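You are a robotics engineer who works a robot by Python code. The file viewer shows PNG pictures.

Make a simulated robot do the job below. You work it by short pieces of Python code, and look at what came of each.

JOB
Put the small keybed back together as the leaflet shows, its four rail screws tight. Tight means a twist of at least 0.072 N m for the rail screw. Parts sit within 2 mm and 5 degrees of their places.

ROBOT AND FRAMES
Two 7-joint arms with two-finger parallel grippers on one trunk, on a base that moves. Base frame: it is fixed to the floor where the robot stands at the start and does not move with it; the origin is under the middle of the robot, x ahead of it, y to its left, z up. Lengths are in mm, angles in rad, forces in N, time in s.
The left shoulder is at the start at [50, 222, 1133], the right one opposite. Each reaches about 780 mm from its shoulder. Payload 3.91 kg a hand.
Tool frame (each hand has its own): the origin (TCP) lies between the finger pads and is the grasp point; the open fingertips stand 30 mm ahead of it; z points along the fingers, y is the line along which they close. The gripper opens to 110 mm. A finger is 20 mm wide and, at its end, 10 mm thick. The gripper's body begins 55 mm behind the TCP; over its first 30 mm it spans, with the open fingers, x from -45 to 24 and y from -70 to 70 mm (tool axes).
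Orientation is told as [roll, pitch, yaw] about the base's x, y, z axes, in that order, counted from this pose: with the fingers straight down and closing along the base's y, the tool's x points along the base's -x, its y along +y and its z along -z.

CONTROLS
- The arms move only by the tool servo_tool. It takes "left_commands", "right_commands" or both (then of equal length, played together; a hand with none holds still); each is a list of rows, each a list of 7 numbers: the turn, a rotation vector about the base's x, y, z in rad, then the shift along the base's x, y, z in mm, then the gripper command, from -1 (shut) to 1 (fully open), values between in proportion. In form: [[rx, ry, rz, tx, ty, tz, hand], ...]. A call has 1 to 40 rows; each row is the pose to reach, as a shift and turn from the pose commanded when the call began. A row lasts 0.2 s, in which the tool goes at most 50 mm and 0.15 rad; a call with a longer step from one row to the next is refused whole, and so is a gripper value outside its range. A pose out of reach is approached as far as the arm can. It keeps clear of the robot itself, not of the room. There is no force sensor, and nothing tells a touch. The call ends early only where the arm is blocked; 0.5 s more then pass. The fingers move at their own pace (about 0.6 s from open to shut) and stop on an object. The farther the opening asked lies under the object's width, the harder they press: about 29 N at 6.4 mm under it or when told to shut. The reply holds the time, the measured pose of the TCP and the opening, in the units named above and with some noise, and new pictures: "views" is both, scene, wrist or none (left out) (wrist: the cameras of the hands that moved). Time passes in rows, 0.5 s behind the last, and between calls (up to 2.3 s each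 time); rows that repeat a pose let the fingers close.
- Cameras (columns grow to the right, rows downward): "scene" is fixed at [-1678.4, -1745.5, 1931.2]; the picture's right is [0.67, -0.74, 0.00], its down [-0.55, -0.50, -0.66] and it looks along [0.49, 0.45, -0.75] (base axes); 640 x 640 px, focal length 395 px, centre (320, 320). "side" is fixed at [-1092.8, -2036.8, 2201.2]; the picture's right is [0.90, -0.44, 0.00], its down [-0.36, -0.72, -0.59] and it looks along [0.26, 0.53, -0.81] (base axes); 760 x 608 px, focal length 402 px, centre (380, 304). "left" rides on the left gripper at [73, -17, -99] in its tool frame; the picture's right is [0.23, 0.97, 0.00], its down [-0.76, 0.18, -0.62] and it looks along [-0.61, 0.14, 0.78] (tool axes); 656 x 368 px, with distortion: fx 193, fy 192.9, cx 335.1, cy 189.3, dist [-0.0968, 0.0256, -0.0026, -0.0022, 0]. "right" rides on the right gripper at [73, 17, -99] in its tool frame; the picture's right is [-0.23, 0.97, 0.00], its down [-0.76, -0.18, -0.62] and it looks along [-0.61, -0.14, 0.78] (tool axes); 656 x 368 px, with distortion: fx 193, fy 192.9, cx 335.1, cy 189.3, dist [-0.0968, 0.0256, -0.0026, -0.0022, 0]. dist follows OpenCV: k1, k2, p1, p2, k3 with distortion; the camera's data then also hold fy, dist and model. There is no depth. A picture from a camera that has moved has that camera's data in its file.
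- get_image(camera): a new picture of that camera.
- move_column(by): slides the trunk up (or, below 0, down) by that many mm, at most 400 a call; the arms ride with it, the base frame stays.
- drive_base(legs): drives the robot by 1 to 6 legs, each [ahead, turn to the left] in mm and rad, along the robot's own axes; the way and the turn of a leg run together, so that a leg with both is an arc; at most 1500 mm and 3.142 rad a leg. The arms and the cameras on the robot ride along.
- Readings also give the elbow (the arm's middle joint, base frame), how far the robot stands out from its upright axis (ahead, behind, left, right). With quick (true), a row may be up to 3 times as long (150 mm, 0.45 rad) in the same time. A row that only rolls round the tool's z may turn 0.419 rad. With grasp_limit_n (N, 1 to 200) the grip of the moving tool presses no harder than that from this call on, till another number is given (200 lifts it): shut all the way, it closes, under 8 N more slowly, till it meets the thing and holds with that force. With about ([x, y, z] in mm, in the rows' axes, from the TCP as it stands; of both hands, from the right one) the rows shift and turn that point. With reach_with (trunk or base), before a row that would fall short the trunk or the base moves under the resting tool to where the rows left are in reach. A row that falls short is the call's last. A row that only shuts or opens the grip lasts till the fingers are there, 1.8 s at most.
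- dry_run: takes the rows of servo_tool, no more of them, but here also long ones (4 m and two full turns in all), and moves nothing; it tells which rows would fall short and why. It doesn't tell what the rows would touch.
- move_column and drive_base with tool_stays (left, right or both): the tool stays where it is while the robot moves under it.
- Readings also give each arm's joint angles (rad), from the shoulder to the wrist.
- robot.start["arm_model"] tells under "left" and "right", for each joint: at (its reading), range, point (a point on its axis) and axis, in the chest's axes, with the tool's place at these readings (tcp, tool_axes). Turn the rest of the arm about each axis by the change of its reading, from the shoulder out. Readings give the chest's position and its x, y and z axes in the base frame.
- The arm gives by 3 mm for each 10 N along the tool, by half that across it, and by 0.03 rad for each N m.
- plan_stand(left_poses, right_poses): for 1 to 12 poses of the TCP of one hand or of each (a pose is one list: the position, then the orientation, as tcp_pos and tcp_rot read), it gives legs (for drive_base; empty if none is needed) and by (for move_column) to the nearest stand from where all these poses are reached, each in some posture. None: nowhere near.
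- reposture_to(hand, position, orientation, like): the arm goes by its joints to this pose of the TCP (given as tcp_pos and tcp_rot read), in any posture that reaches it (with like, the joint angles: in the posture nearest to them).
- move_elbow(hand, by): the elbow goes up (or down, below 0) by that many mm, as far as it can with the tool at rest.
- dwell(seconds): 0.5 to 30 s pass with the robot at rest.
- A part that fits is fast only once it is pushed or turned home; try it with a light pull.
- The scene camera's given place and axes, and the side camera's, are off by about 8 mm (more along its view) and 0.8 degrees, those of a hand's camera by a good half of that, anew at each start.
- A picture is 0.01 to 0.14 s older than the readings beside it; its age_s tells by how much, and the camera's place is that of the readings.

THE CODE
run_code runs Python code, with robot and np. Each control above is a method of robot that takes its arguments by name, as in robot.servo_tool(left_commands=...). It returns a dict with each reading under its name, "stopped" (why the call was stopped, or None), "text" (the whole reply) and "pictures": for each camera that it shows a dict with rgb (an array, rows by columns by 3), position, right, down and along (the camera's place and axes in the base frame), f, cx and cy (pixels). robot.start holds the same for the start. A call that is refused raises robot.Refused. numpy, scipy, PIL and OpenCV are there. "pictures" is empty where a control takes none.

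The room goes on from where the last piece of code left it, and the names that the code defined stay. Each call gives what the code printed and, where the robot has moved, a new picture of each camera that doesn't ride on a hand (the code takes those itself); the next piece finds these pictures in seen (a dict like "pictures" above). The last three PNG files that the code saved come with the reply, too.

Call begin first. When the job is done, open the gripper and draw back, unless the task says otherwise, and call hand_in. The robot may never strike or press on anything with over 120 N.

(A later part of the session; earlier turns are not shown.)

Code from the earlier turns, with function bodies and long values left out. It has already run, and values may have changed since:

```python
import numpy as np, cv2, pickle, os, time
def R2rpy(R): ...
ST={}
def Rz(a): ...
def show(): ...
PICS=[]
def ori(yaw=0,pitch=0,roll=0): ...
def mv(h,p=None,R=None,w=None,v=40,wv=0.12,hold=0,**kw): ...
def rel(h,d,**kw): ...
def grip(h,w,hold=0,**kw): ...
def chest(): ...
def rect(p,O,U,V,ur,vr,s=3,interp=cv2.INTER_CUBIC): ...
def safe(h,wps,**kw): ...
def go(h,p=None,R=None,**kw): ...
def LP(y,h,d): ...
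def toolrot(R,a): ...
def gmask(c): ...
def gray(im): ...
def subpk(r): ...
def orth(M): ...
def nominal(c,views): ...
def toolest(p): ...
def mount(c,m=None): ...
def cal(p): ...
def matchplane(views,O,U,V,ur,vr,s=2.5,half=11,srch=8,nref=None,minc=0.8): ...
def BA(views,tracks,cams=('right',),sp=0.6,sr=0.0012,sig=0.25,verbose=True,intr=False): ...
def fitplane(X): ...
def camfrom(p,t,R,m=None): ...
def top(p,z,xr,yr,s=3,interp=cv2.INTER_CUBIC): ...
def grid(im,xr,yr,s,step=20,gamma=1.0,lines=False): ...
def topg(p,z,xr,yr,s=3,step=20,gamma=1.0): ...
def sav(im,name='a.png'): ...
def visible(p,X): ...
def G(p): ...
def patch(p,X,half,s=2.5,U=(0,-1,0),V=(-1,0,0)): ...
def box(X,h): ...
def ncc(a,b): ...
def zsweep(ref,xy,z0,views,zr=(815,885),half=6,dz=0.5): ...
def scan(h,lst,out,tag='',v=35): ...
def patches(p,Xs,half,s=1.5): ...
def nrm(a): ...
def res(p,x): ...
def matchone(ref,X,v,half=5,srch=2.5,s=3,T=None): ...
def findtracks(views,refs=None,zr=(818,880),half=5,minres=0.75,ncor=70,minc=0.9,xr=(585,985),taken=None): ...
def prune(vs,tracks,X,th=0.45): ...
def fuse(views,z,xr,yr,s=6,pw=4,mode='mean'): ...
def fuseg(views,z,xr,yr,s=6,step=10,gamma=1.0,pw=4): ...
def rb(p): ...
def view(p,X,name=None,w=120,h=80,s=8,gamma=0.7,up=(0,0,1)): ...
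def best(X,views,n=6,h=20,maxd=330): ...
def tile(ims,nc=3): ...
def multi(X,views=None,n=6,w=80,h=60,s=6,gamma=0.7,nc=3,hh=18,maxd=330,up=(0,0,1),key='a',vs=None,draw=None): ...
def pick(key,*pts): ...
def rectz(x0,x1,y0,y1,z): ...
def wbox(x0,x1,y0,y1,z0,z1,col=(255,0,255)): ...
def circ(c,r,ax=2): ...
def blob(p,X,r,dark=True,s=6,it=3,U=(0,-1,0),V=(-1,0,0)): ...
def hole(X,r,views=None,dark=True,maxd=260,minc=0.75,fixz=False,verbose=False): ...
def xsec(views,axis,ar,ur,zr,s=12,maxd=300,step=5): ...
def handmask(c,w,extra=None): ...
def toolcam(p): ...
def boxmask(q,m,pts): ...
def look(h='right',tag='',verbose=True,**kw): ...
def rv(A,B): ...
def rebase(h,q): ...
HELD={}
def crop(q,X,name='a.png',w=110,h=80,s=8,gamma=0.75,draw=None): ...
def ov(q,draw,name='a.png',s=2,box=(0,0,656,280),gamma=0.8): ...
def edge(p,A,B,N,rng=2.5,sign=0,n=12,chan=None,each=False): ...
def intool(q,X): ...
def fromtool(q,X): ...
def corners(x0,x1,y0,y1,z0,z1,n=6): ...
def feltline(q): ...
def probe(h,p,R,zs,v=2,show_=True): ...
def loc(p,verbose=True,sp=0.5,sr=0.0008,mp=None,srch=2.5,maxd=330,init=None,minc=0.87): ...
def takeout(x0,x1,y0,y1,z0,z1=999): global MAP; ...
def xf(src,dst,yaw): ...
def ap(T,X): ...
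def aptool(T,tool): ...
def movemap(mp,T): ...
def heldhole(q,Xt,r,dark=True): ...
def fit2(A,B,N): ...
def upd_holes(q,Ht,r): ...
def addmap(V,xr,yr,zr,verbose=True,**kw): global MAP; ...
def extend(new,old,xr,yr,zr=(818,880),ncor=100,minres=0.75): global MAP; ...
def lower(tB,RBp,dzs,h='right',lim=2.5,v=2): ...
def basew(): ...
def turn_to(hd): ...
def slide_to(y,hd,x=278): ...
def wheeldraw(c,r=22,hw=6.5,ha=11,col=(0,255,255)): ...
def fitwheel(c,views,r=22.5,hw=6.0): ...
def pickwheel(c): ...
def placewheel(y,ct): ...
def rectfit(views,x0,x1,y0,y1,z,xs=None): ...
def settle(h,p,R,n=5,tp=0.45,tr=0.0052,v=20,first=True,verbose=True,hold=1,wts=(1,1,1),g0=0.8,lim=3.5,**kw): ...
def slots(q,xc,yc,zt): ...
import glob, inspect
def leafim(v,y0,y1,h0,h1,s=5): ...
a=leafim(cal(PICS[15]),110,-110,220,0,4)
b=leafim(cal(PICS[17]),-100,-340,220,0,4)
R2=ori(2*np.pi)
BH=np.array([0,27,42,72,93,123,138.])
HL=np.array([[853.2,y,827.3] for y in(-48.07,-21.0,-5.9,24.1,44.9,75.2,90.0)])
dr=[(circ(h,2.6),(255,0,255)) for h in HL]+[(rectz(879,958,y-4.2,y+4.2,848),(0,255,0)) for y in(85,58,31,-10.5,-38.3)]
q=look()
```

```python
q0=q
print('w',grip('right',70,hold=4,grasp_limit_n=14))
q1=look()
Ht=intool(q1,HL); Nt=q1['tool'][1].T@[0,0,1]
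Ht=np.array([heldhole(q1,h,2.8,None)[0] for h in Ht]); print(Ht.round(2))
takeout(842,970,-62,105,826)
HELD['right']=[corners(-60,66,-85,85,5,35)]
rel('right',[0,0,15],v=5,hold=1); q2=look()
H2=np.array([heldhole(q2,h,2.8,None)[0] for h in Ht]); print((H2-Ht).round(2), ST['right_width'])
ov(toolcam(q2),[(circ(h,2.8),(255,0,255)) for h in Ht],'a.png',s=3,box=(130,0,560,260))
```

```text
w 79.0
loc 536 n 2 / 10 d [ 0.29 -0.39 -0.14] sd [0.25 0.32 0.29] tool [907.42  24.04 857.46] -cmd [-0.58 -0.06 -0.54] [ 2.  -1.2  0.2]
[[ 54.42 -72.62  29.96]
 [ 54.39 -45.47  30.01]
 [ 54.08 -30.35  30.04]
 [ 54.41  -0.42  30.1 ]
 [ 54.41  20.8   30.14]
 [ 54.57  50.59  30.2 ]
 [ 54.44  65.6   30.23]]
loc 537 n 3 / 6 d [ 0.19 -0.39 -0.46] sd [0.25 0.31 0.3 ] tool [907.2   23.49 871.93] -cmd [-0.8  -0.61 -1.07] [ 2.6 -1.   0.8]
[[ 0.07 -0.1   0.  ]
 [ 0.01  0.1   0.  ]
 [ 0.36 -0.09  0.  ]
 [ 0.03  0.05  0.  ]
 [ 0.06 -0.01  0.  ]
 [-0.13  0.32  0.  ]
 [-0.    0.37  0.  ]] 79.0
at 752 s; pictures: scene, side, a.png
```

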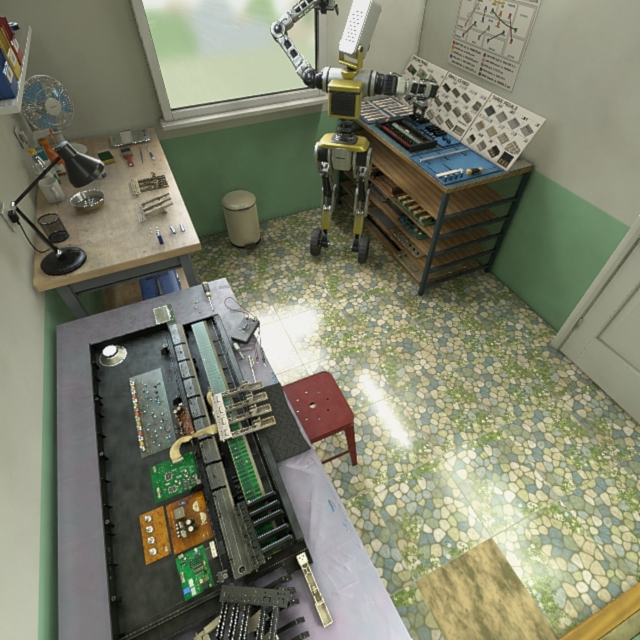

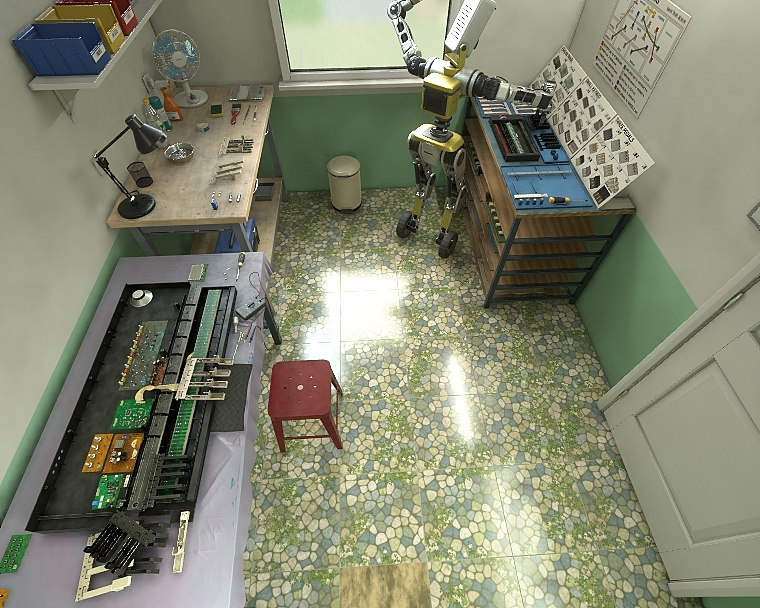

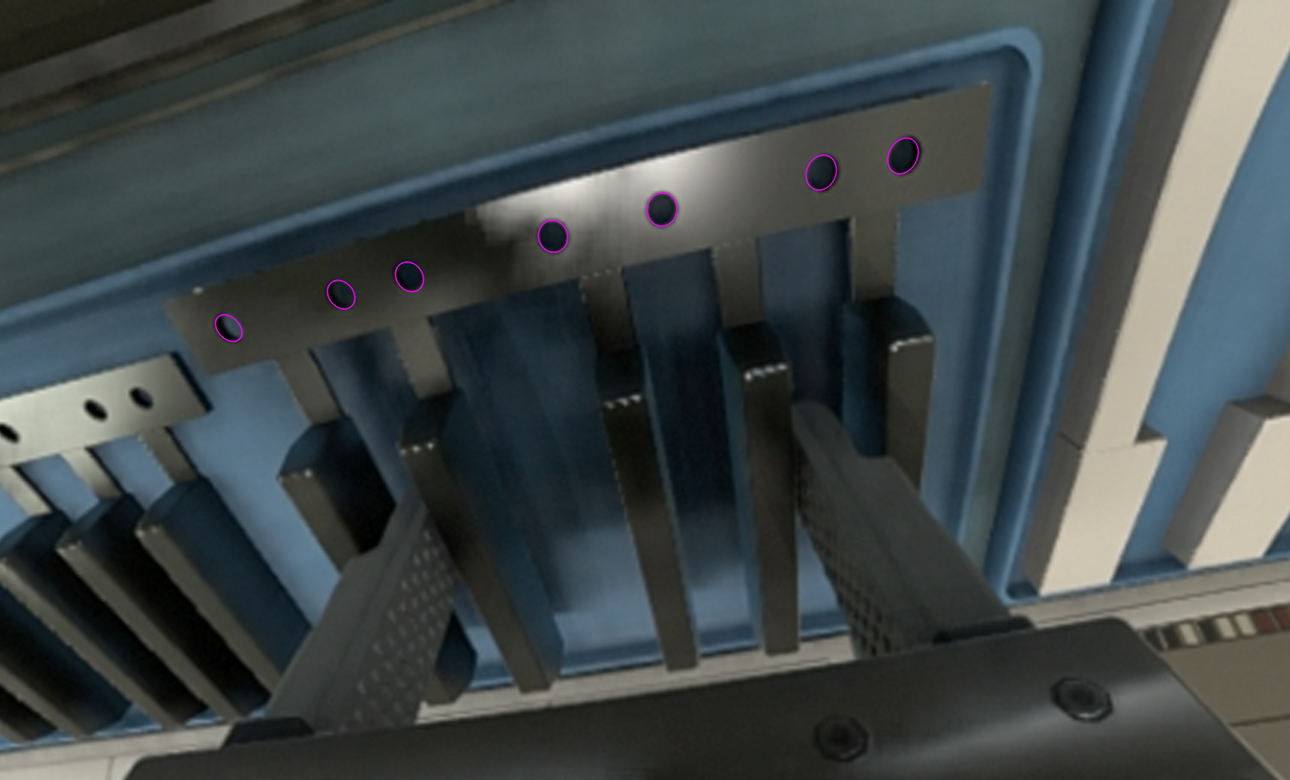

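```python
grip('right',70,hold=1,grasp_limit_n=18)
Ht=(Ht+H2)/2
def linefit(H,s=BH):
    A=np.c_[np.ones(len(s)),s]; c=np.linalg.lstsq(A,H,rcond=None)[0]; return A@c,np.linalg.norm(c[1]),np.abs(A@c-H).max()
Hf,sc,e=linefit(Ht); print(sc,e)
PX=794.83; PY=[23.9,-69.1,-141.1,-213.1,-306.0]
tB,RBp=fit2(Hf[[0,4]],[[PX,PY[0],855.2],[PX,PY[1],855.2]],Nt); print(tB,R2rpy(RBp))
safe('right',[([900,20,945],None),([800,-40,950],ori(1.5*np.pi)),([tB[0],tB[1],950],RBp)],v=35,wv=0.1,hold=1)
q=look()
q=settle('right',tB+[0,0,45],RBp,n=3)
pins=[([(PX,y,852.3),(PX,y,872)],(0,255,0)) for y in PY]
H3=np.array([heldhole(q,h,2.8,None)[0] for h in Hf]); print((H3-Hf).round(2), ST['right_width'])
ov(q,pins+[(circ(h,2.8),(255,0,255)) for h in fromtool(q,Hf)],'a.png',s=3,box=(130,0,560,260)); show()
```

```text
1.0028710835519297 0.14156985665557897
[740.447 -48.442 885.364] [ 0.002 -0.001  3.141]
right hand would fall short: row 26 (row 26: joint 7 at its end (1 is at the shoulder); short by 1.0 mm and 1.553 rad; another posture of the arm reaches the last pose; with reach_with the robot looks for a place from which the rows are in reach)
Traceback (most recent call last):
  File "code105", line 8, in <module>
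    safe('right',[([900,20,945],None),([800,-40,950],ori(1.5*np.pi)),([tB[0],tB[1],950],RBp)],v=35,wv=0.1,hold=1)
    ~~~~^^^^^^^^^^^^^^^^^^^^^^^^^^^^^^^^^^^^^^^^^^^^^^^^^^^^^^^^^^^^^^^^^^^^^^^^^^^^^^^^^^^^^^^^^^^^^^^^^^^^^^^^^
RuntimeError: dry
at 752 s; pictures: scene, side
```

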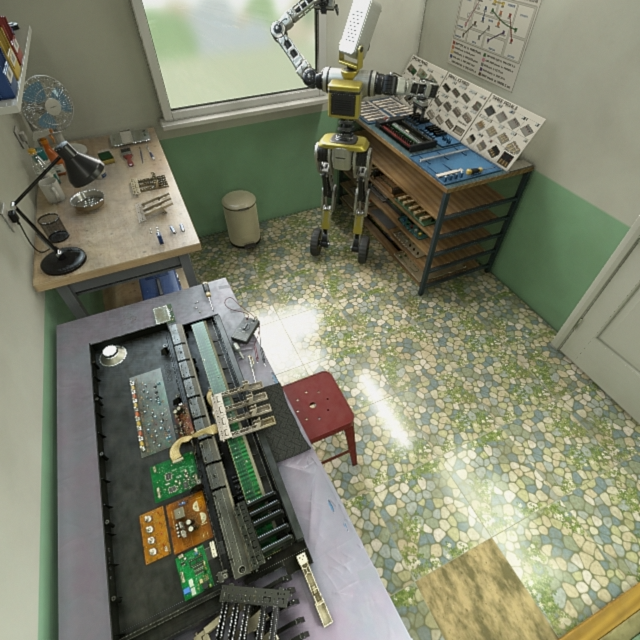

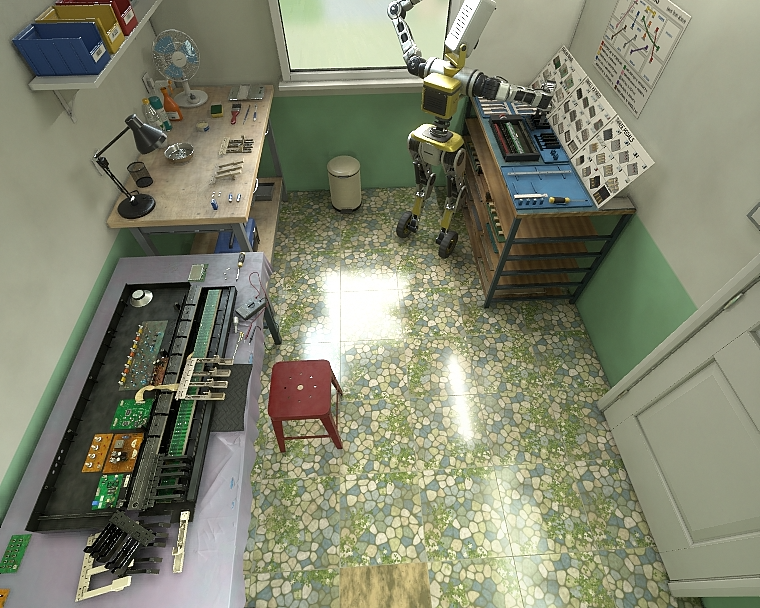

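```python
safe('right',[([900,20,945],None),([800,-40,950],ori(1.5*np.pi))],v=35,wv=0.1)
safe('right',[([tB[0],tB[1],950],RBp)],v=35,wv=0.1,hold=1)
q=look()
q=settle('right',tB+[0,0,45],RBp,n=3)
pins=[([(PX,y,852.3),(PX,y,872)],(0,255,0)) for y in PY]
H3=np.array([heldhole(q,h,2.8,None)[0] for h in Hf]); print((H3-Hf).round(2), ST['right_width'])
ov(q,pins+[(circ(h,2.8),(255,0,255)) for h in fromtool(q,Hf)],'a.png',s=3,box=(130,0,560,260)); show()
```

```text
loc 538 n 18 / 23 d [ 0.69  0.13 -0.59] sd [0.12 0.22 0.1 ] tool [739.41 -49.   950.51] -cmd [-1.03 -0.56  0.51] [-3.5  1.9  3.6]
 settle 541 it 2 n 21 err [ 0.43 -0.11  0.11] [-3.2  1.1  2.8]
[[ 0.08 -0.01  0.  ]
 [ 0.07  0.06  0.  ]
 [ 0.01  0.16  0.  ]
 [ 0.02 -0.    0.  ]
 [ 0.03  0.11  0.  ]
 [ 0.12 -0.04  0.  ]
 [ 0.4  -0.54  0.  ]] 78.6
left W pos [ 372.4  350.6 1426.9] rpy [ 0.     0.998 -2.246] w 109.8 q [2.662, 0.857, -1.726, 1.726, -1.524, 1.477, 0.862] elb [  31.  253. 1372.]
right W pos [740.8 -48.3 931.9] rpy [ 0.005 -0.002 -3.14 ] w 78.6 q [1.103, 1.272, -1.288, 2.086, -1.766, 1.499, 1.698] elb [ 760. -335. 1148.]
t 761.9 base [199.1, -235.2, 0.493] chestW [ 275.5 -135.2 1189.5] out [471.0, 293.0, 500.0, 567.0] trunk [-432.0, 51.0]
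at 762 s; pictures: scene, side, a.png
```

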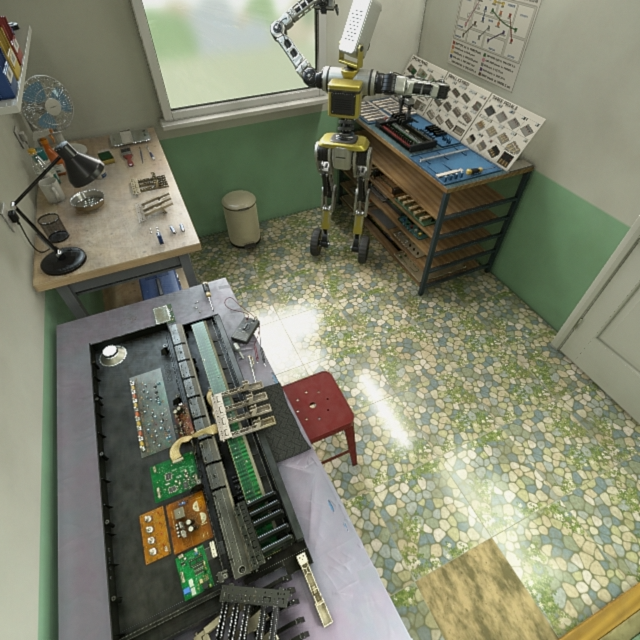

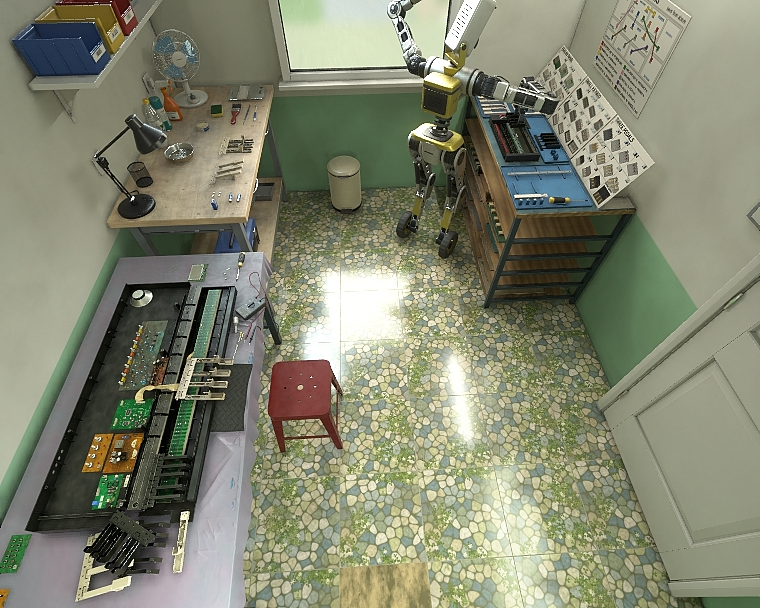

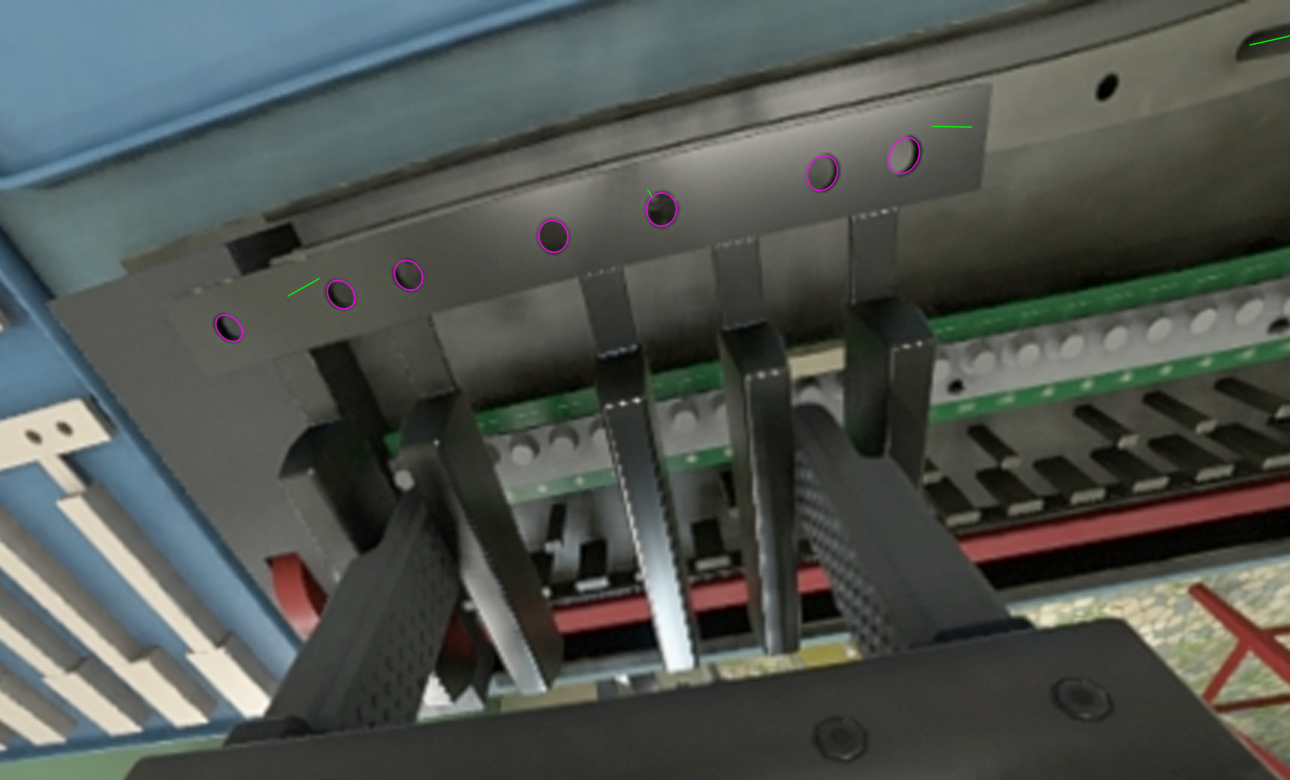

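```python
def holerep(q,Hf,idx,pins):
    H=np.array([heldhole(q,h,2.8,None)[0] for h in Hf]); d=np.median(H-Hf,0)
    W=fromtool(q,Hf[idx]); print('  slip',d.round(2),'holes-pins',(W[:,:2]-np.array(pins)).round(2).tolist(),'z',W[:,2].round(1))
P2=[[PX,PY[0]],[PX,PY[1]]]
q=settle('right',tB+[0,0,24],RBp,n=5,tp=0.35,tr=0.0045); holerep(q,Hf,[0,4],P2)
ims=[]
for dz in (20,17,14):
    q=lower(tB,RBp,[dz]); holerep(q,Hf,[0,4],P2)
ov(q,[],'a.png',s=3,box=(130,0,560,260))
```

```text
settle 545 it 3 n 20 err [-0.29  0.28 -0.24] [-3.7  0.1  3.4]
  slip [ 0.04 -0.01  0.  ] holes-pins [[-0.53, 0.48], [-0.22, 0.21]] z [878.7 879. ]
20 [ 0.84  0.13 20.75] 14 [-3.6  1.1  3.2] 78.6
  slip [ 0.06 -0.01  0.  ] holes-pins [[0.58, 0.33], [0.87, 0.07]] z [875.6 876. ]
17 [-0.08 -0.13 17.45] 19 [-4.   0.1  3. ] 78.6
  slip [0.01 0.02 0.  ] holes-pins [[-0.3, 0.05], [-0.02, -0.22]] z [872.4 872.7]
14 [ 0.14 -0.26 14.54] 20 [-4.3  0.7  3.3] 78.6
  slip [-0.    0.08  0.  ] holes-pins [[-0.13, -0.08], [0.18, -0.35]] z [869.4 869.8]
at 767 s; pictures: scene, side, a.png
```

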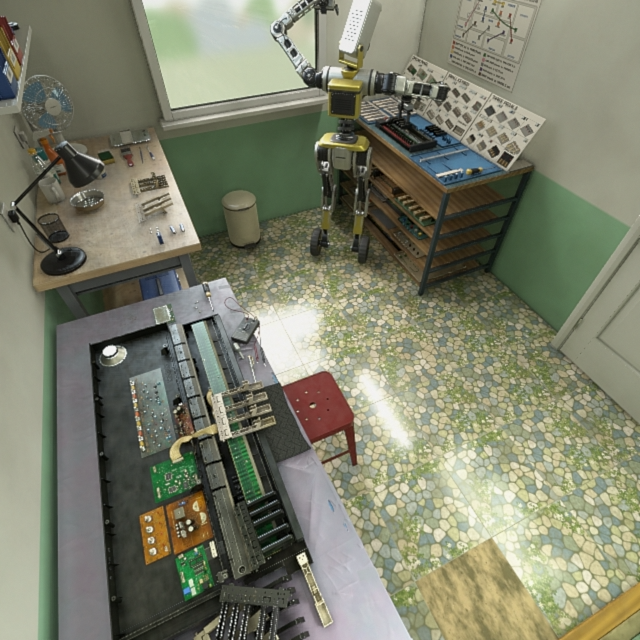

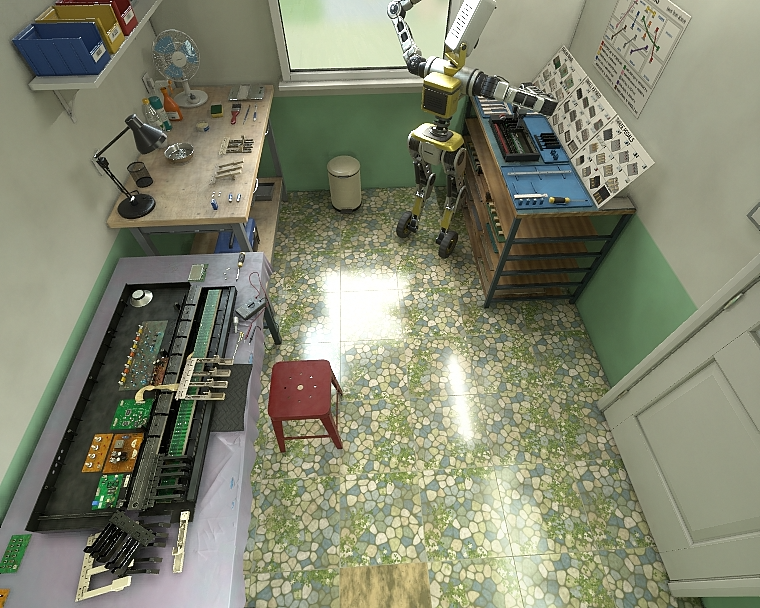

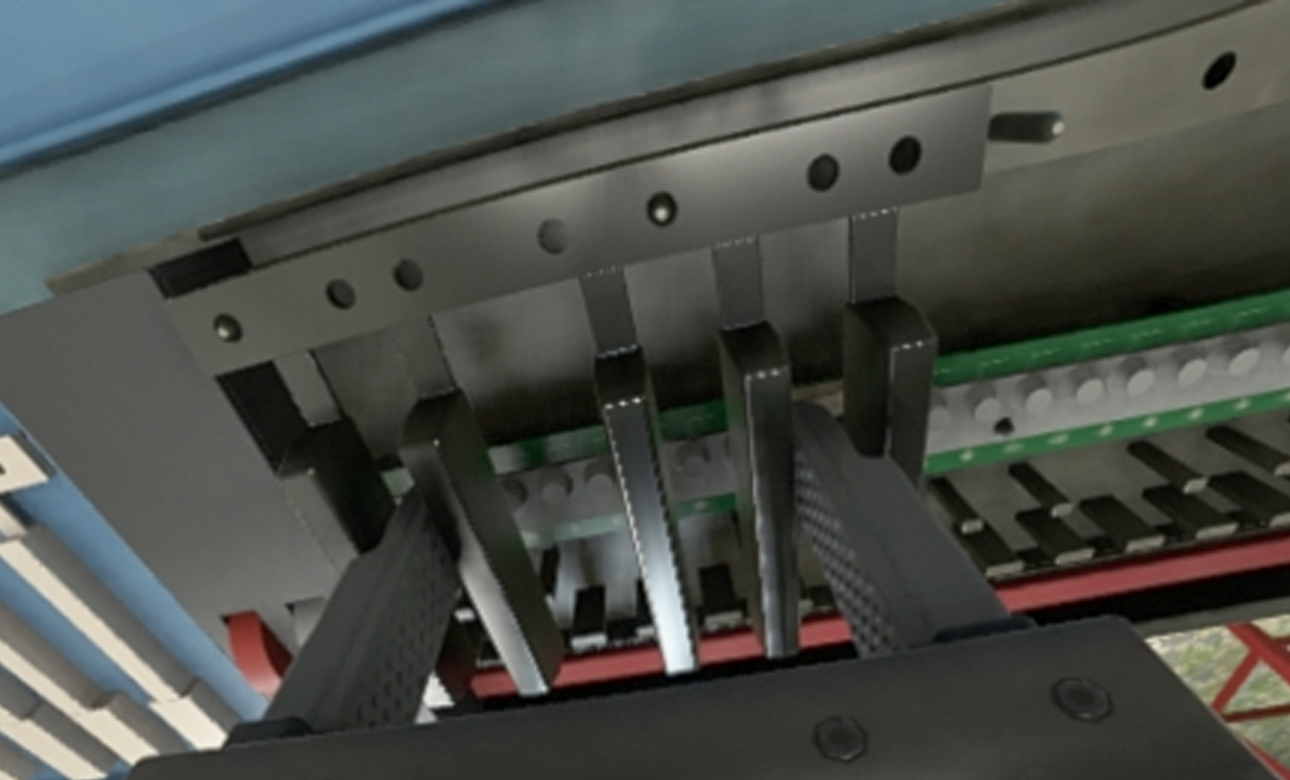

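```python
for dz in (11,8,5,3,1,0,-1):
    q=lower(tB,RBp,[dz]); holerep(q,Hf,[0,4],P2)
ov(q,[],'a.png',s=3,box=(130,0,560,260))
```

```text
11 [ 0.26 -0.56 11.81] 16 [-3.7  0.6  2.9] 78.6
  slip [-0.02  0.05  0.  ] holes-pins [[0.03, -0.39], [0.3, -0.65]] z [866.7 867.1]
8 [ 0.34 -0.5   7.97] 20 [-3.7  0.9  3.4] 78.6
  slip [ 0.03 -0.01  0.  ] holes-pins [[0.07, -0.29], [0.39, -0.56]] z [862.9 863.2]
5 [ 0.46 -0.21  6.31] 16 [-4.   1.1  3.8] 78.6
  slip [ 0.03 -0.02  0.  ] holes-pins [[0.15, 0.01], [0.5, -0.26]] z [861.2 861.5]
3 [ 0.3  -0.52  4.03] 15 [-4.  -0.1  3.8] 78.6
  slip [0.04 0.16 0.  ] holes-pins [[0.03, -0.3], [0.38, -0.57]] z [858.9 859.3]
1 [ 0.4  -0.56  1.62] 13 [-3.4  1.2  3.8] 78.6
  slip [0.07 0.12 0.  ] holes-pins [[0.08, -0.32], [0.44, -0.58]] z [856.5 856.8]
0 [ 0.33 -0.27  0.4 ] 13 [-3.1  1.   3.5] 78.6
  slip [ 0.05 -0.06  0.  ] holes-pins [[0.04, -0.04], [0.37, -0.31]] z [855.3 855.6]
-1 [ 0.19 -0.22  0.24] 15 [0.1 0.8 3.7] 78.6
  slip [0.02 0.19 0.  ] holes-pins [[-0.1, 0.12], [0.25, -0.15]] z [855.4 855.4]
at 771 s; pictures: scene, side, a.png
```

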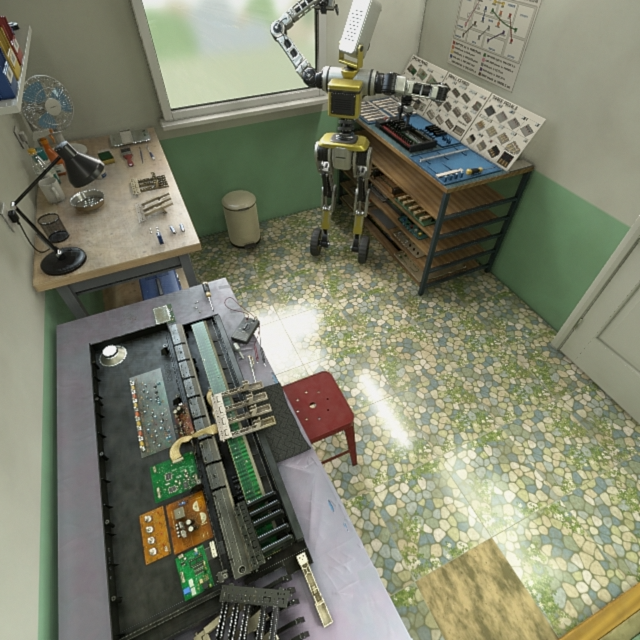

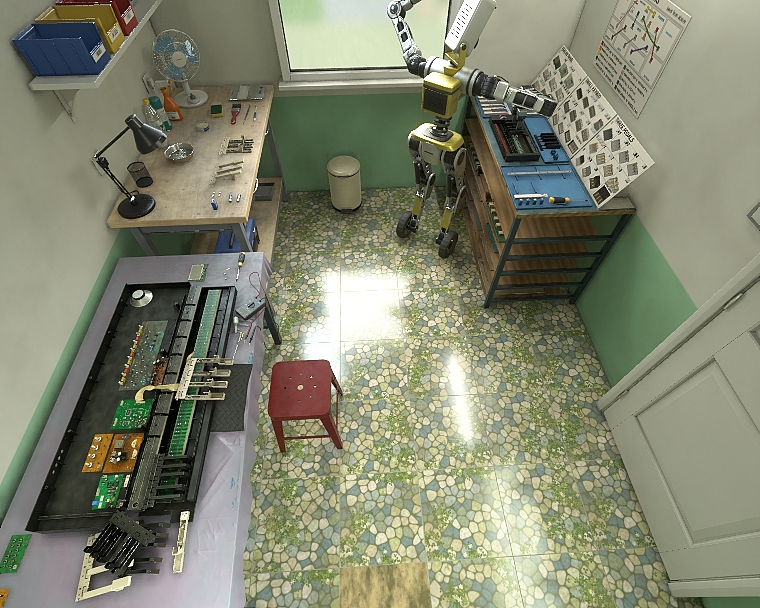

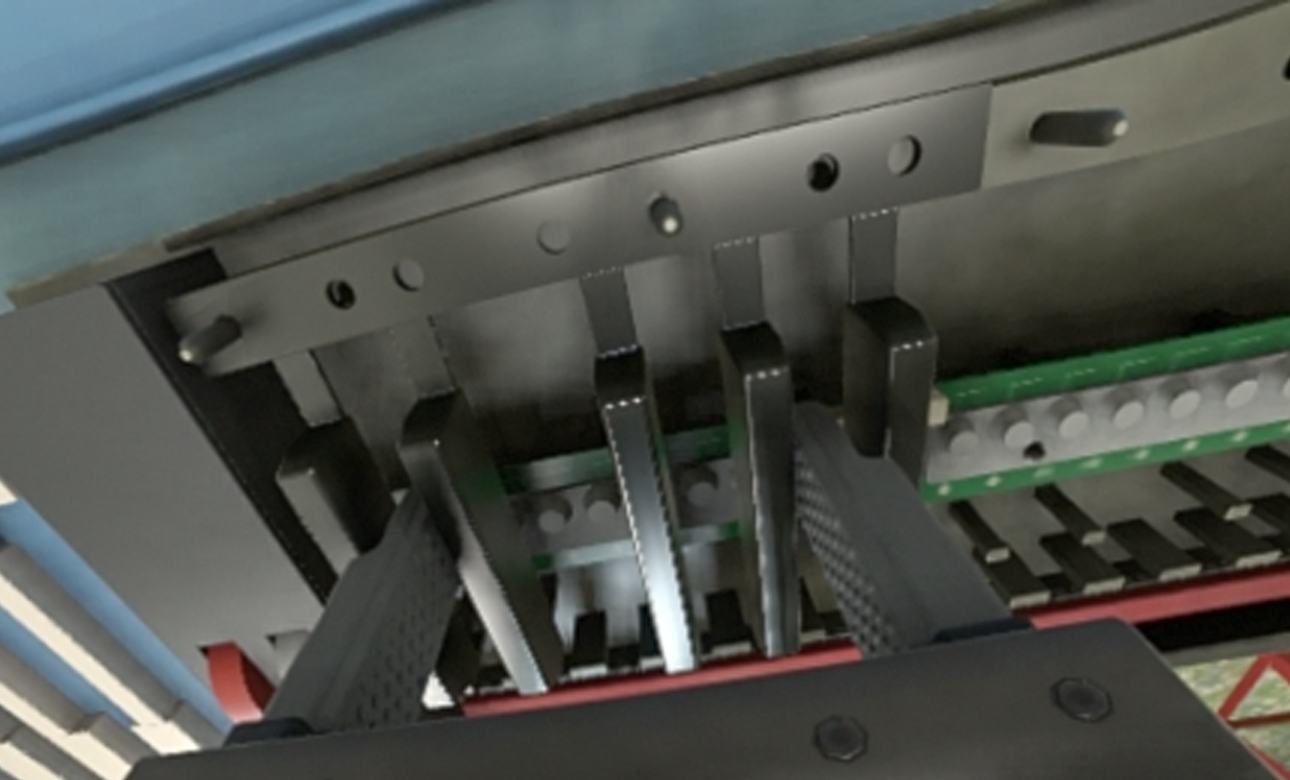

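```python
mv('right',tB+[0,0,0],RBp,v=2)
grip('right',86.5,hold=2); HELD['right']=None
mv('right',tB+[0,0,30],RBp,v=8); mv('right',tB+[0,0,50],RBp,v=20,hold=1)
takeout(675,806,-130,36,0)
q=look()
d1=[(circ([PX,PY[0]-s,855.2],2.8),(255,0,255)) for s in BH]+[(rectz(PX-105,PX-26,PY[0]-s-4.2,PY[0]-s+4.2,875.9),(0,255,0)) for s in(9.8,37.6,79,106,133)]
ov(q,d1,'b.png',s=3,box=(130,0,560,260))
HR=np.array([[861.61,-230.84],[862.18,-204.05],[862.49,-188.9],[863.01,-158.88],[863.32,-137.92],[863.9,-108.07],[864.27,-92.88]]); HR=np.c_[HR,np.full(7,827.3)]
Hr,sc,e=linefit(HR); yw=-np.arctan2(Hr[-1,0]-Hr[0,0],Hr[-1,1]-Hr[0,1]); R2r=ori(2*np.pi+yw); print(yw,sc,e)
c=Hr[0]+Rz(yw)@[54.8,72.2,0]; print(c)
safe('right',[([830,-120,945],ori(1.5*np.pi))],v=35)
safe('right',[([c[0],c[1],930],R2r)],v=35)
q=settle('right',[c[0],c[1],895],R2r,n=3)
dr=[(circ(h,2.6),(255,0,255)) for h in HR]+[(np.array(rectz(26,105,s-4.2,s+4.2,20.7))@Rz(yw).T+Hr[0],(0,255,0)) for s in(9.8,37.6,79,106,133)]
ov(q,dr,'a.png',s=3,box=(130,0,560,260))
```

```text
loc 556 n 28 / 43 d [-0.75  0.5   0.53] sd [0.09 0.15 0.06] tool [741.41 -48.7  935.91] -cmd [ 0.97 -0.26  0.54] [ 0.2 -0.8  3.3]
-0.018618974034363682 0.9998087634683265 0.13164951875211273
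[ 917.787 -159.741  827.3  ]
 settle 559 it 2 n 4 err [-0.14 -0.59 -0.09] [2.8 2.6 3.1]
at 783 s; pictures: scene, side, b.png, a.png
```

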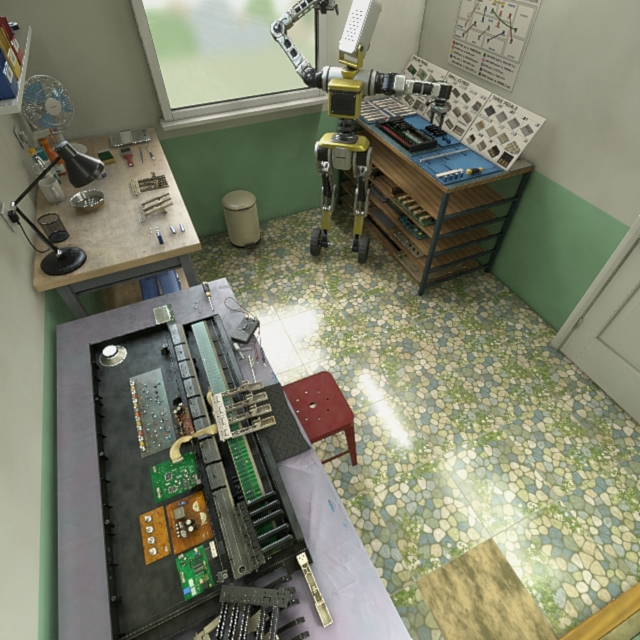

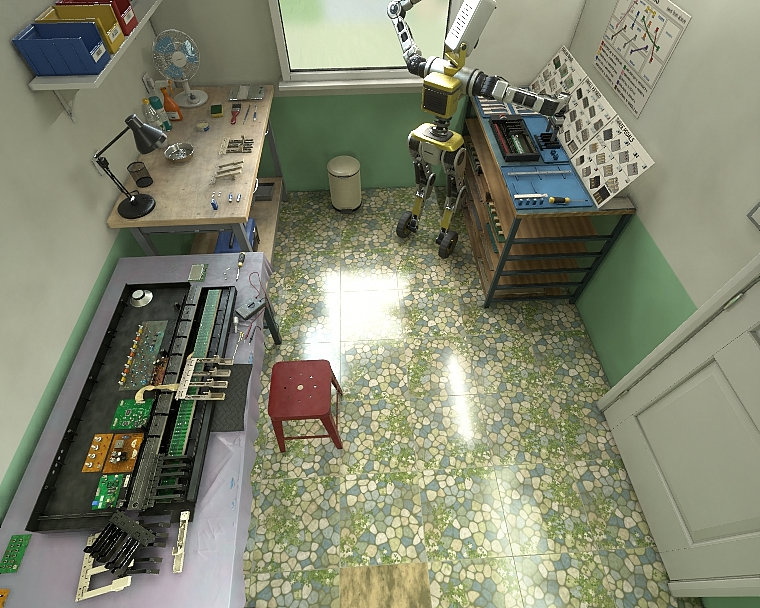

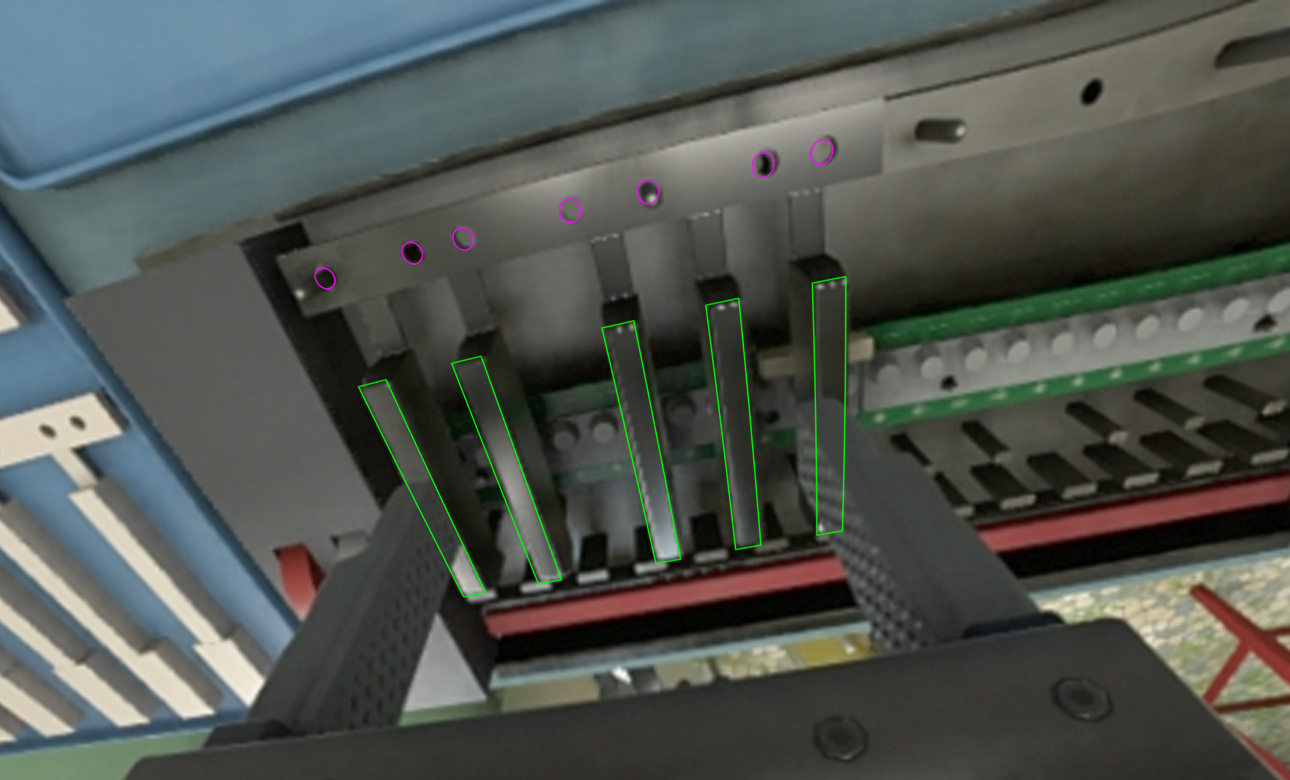

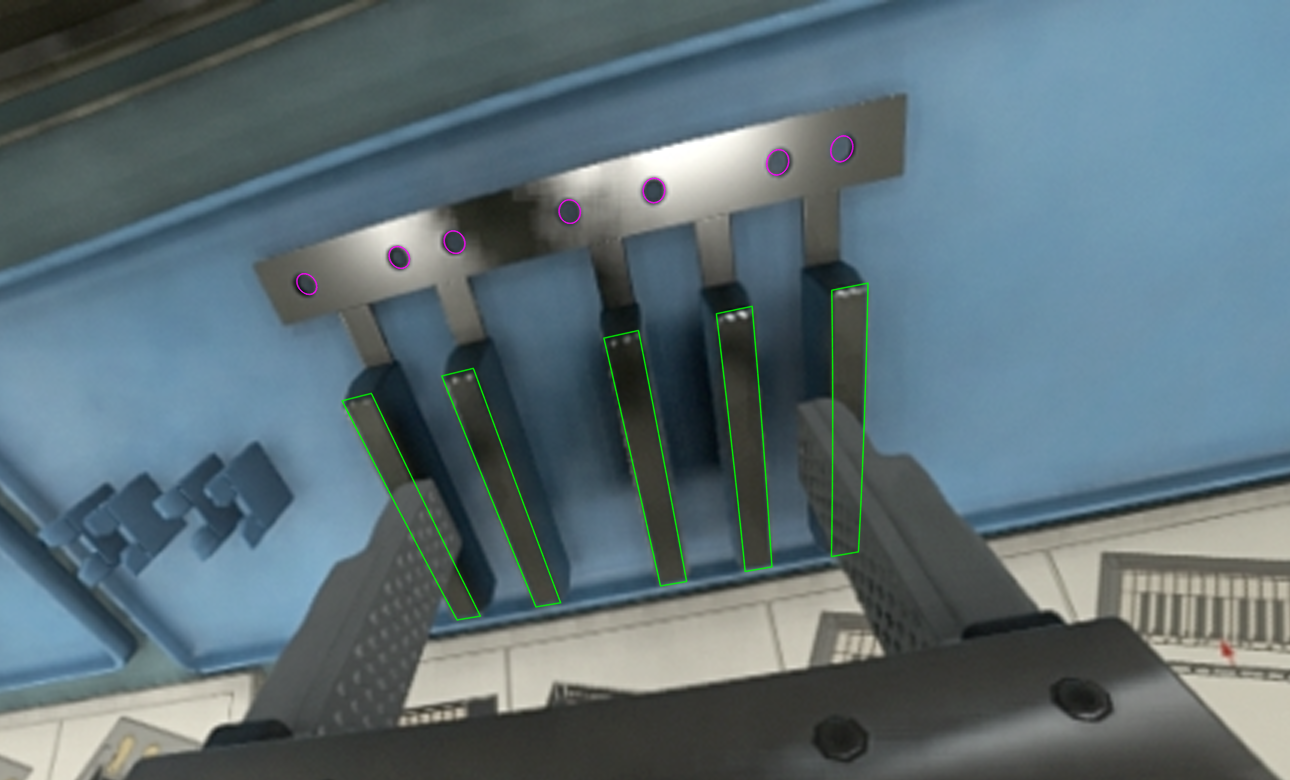

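```python
q=settle('right',[c[0],c[1],882],R2r,n=3)
q=lower(np.array([c[0],c[1],858.]),R2r,[14,7,0],v=5)
print('w',grip('right',70,hold=4,grasp_limit_n=18))
q1=look()
Ht=intool(q1,Hr); Nt=q1['tool'][1].T@[0,0,1]
Ht=np.array([heldhole(q1,h,2.8,None)[0] for h in Ht]); print(Ht.round(2))
takeout(850,980,-245,-75,826)
HELD['right']=[corners(-60,66,-85,85,5,35)]
rel('right',[0,0,15],v=5,hold=1); q2=look()
H2=np.array([heldhole(q2,h,2.8,None)[0] for h in Ht]); print(np.median(H2-Ht,0).round(2), ST['right_width'])
assert np.abs(np.median(H2-Ht,0)).max()<0.7
Hf,sc,e=linefit((Ht+H2)/2); print(sc,e)
P2=[[PX,PY[2]],[PX,PY[3]]]; IDX=[0,3]
tB,RBp=fit2(Hf[IDX],np.c_[P2,[855.2]*2],Nt); print(tB,R2rpy(RBp))
safe('right',[([910,-160,945],None),([820,-180,950],ori(1.5*np.pi))],v=35,wv=0.1)
safe('right',[([tB[0],tB[1],950],RBp)],v=35,wv=0.1,hold=1)
q=look()
q=settle('right',tB+[0,0,35],RBp,n=3); holerep(q,Hf,IDX,P2)
ov(q,pins+[(circ(h,2.8),(255,0,255)) for h in fromtool(q,Hf)],'a.png',s=3,box=(130,0,560,260)); show()
```

```text
settle 561 it 1 n 3 err [ 0.1   0.03 -0.15] [2.1 3.3 2.9]
14 [ 0.16  0.31 14.43] 2 [2.5 2.5 4.5] 86.2
7 [ 0.88 -0.04  6.63] 2 [1.8 3.  1.9] 86.2
0 [ 1.13  0.42 -0.32] 2 [3.6 2.9 2.5] 86.2
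w 78.6
loc 565 n 2 / 4 d [ 0.89 -0.55 -0.66] sd [0.12 0.15 0.21] tool [ 919.01 -159.72  857.24] -cmd [ 1.22  0.02 -0.76] [2.7 2.9 2.4]
[[ 55.99 -72.3   29.91]
 [ 55.97 -45.26  29.98]
 [ 55.94 -30.15  30.02]
 [ 55.87  -0.15  30.1 ]
 [ 55.8   20.85  30.16]
 [ 55.89  50.71  30.23]
 [ 55.83  65.56  30.27]]
loc 566 only 1 tool [ 917.96 -158.85  872.69] -cmd [ 0.18  0.89 -0.31]
[0.02 0.   0.  ] 78.6
1.0004950069051382 0.07657712902413039
[ 738.853 -213.345  885.136] [ 0.003  0.003 -3.14 ]
loc 567 n 3 / 3 d [-0.58  0.05  0.01] sd [0.24 0.37 0.34] tool [ 738.33 -213.82  949.29] -cmd [-0.52 -0.47 -0.71] [2.1 0.7 3.3]
 settle 570 it 2 n 0 err [-0.2   0.25  0.93] [ 2.7  0.  -2.8]
  slip [0.02 0.04 0.  ] holes-pins [[0.01, 0.19], [-0.2, 0.15]] z [891.3 891.1]
left W pos [ 372.2  350.4 1427.1] rpy [-0.001  0.999 -2.246] w 109.8 q [2.662, 0.857, -1.726, 1.728, -1.524, 1.477, 0.862] elb [  28.  254. 1377.]
right W pos [ 739.  -213.4  920.6] rpy [0.    0.003 3.141] w 78.6 q [0.906, 1.897, -1.374, 2.318, -1.73, 1.114, 1.379] elb [ 669. -460. 1241.]
t 799.3 base [199.1, -235.2, 0.493] chestW [ 275.4 -135.2 1189.9] out [471.0, 293.0, 500.0, 571.0] trunk [-432.0, 51.0]
at 799 s; pictures: scene, side, a.png
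```

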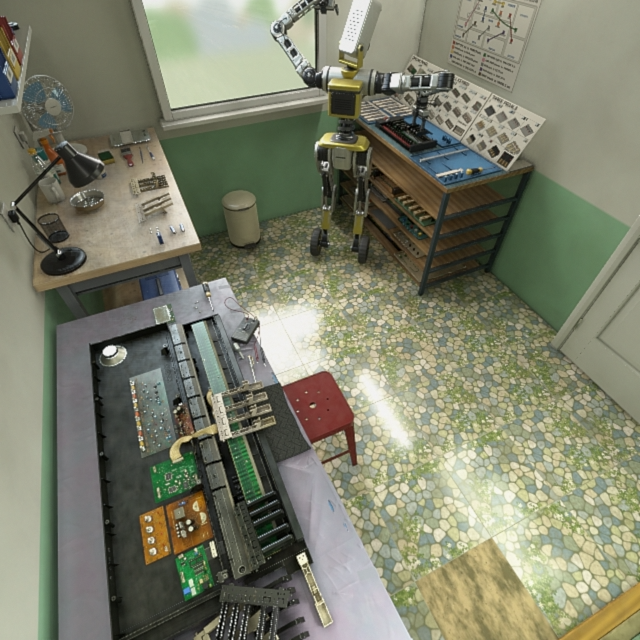

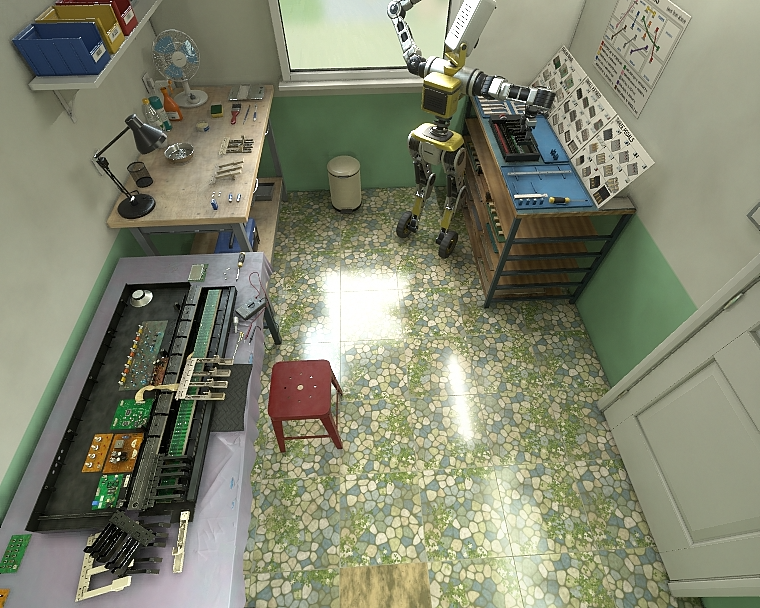

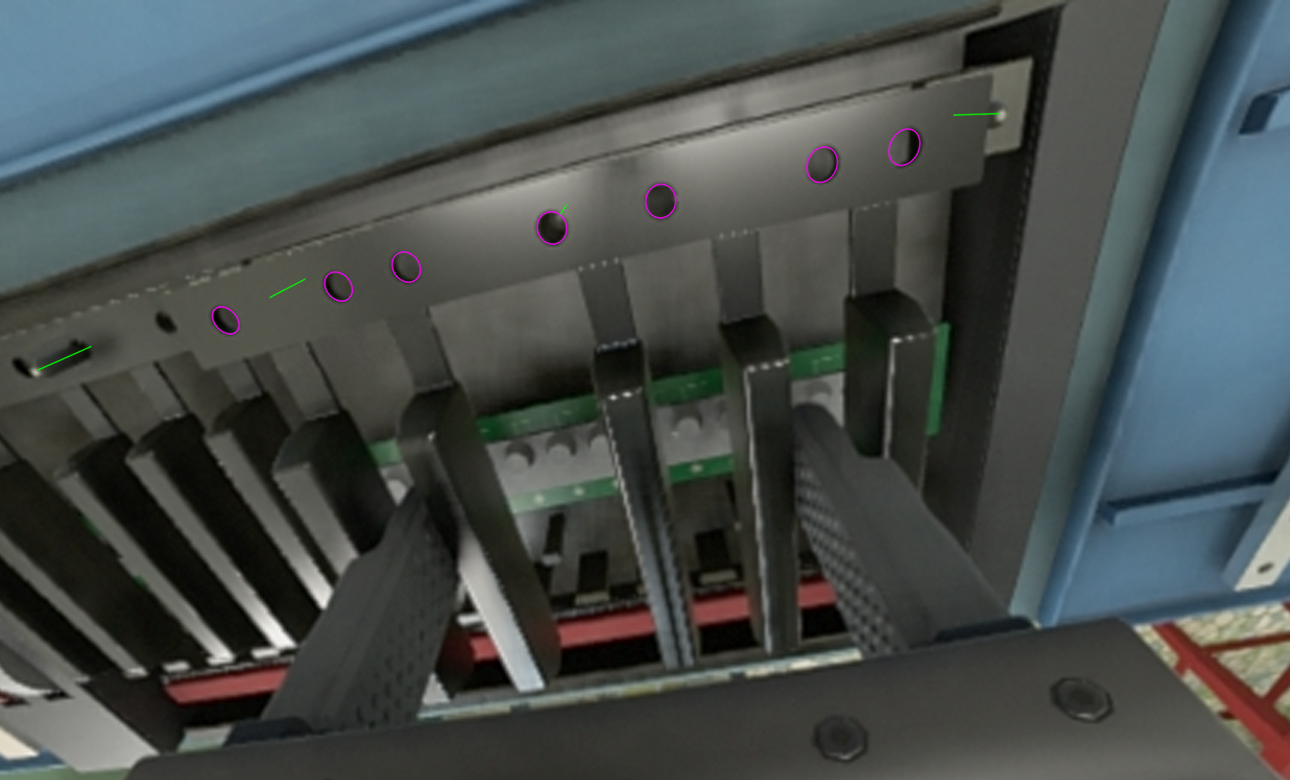

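```python
def combmask(Hf,keys,x1,hw,h):
    x0,y0,z0=Hf[0]
    M=[corners(x0-9.5,x0+9.5,y0-12,y0+154,z0-0.5,z0+3.5)]
    for s in keys: M.append(corners(x0-x1,x0-8,y0+s-hw,y0+s+hw,z0-h,z0+3.5))
    return M
HELD['right']=combmask(Hf,(9.8,37.6,79,106,133),111,6,21)
q=look()
q=settle('right',tB+[0,0,24],RBp,n=5,tp=0.35,tr=0.0045); holerep(q,Hf,IDX,P2)
for dz in (20,17,14):
    q=lower(tB,RBp,[dz]); holerep(q,Hf,IDX,P2)
ov(q,[],'a.png',s=3,box=(130,0,560,260))
```

```text
loc 571 only 1 tool [ 738.66 -213.1   921.07] -cmd [-0.2   0.25  0.93]
 settle 576 it 4 n 0 err [-0.37  0.71  0.05] [ 2.3  0.6 -2.8]
  slip [ 0.01 -0.02  0.  ] holes-pins [[-0.19, 0.63], [-0.39, 0.6]] z [879.4 879.2]
20 [ 0.2   1.5  18.91] 0 [ 3.   0.7 -1.9] 78.6
  slip [ 0.01 -0.04  0.  ] holes-pins [[0.31, 1.51], [0.18, 1.47]] z [874.3 874.1]
17 [ 0.14 -0.26 17.62] 0 [ 2.   1.1 -1.5] 78.6
  slip [0.02 0.05 0.  ] holes-pins [[0.22, -0.27], [0.11, -0.3]] z [872.9 872.8]
14 [ 0.14 -0.13 13.3 ] 0 [ 2.3  0.5 -2.1] 78.6
  slip [0.01 0.07 0.  ] holes-pins [[0.28, -0.16], [0.12, -0.19]] z [868.6 868.5]
at 804 s; pictures: scene, side, a.png
```

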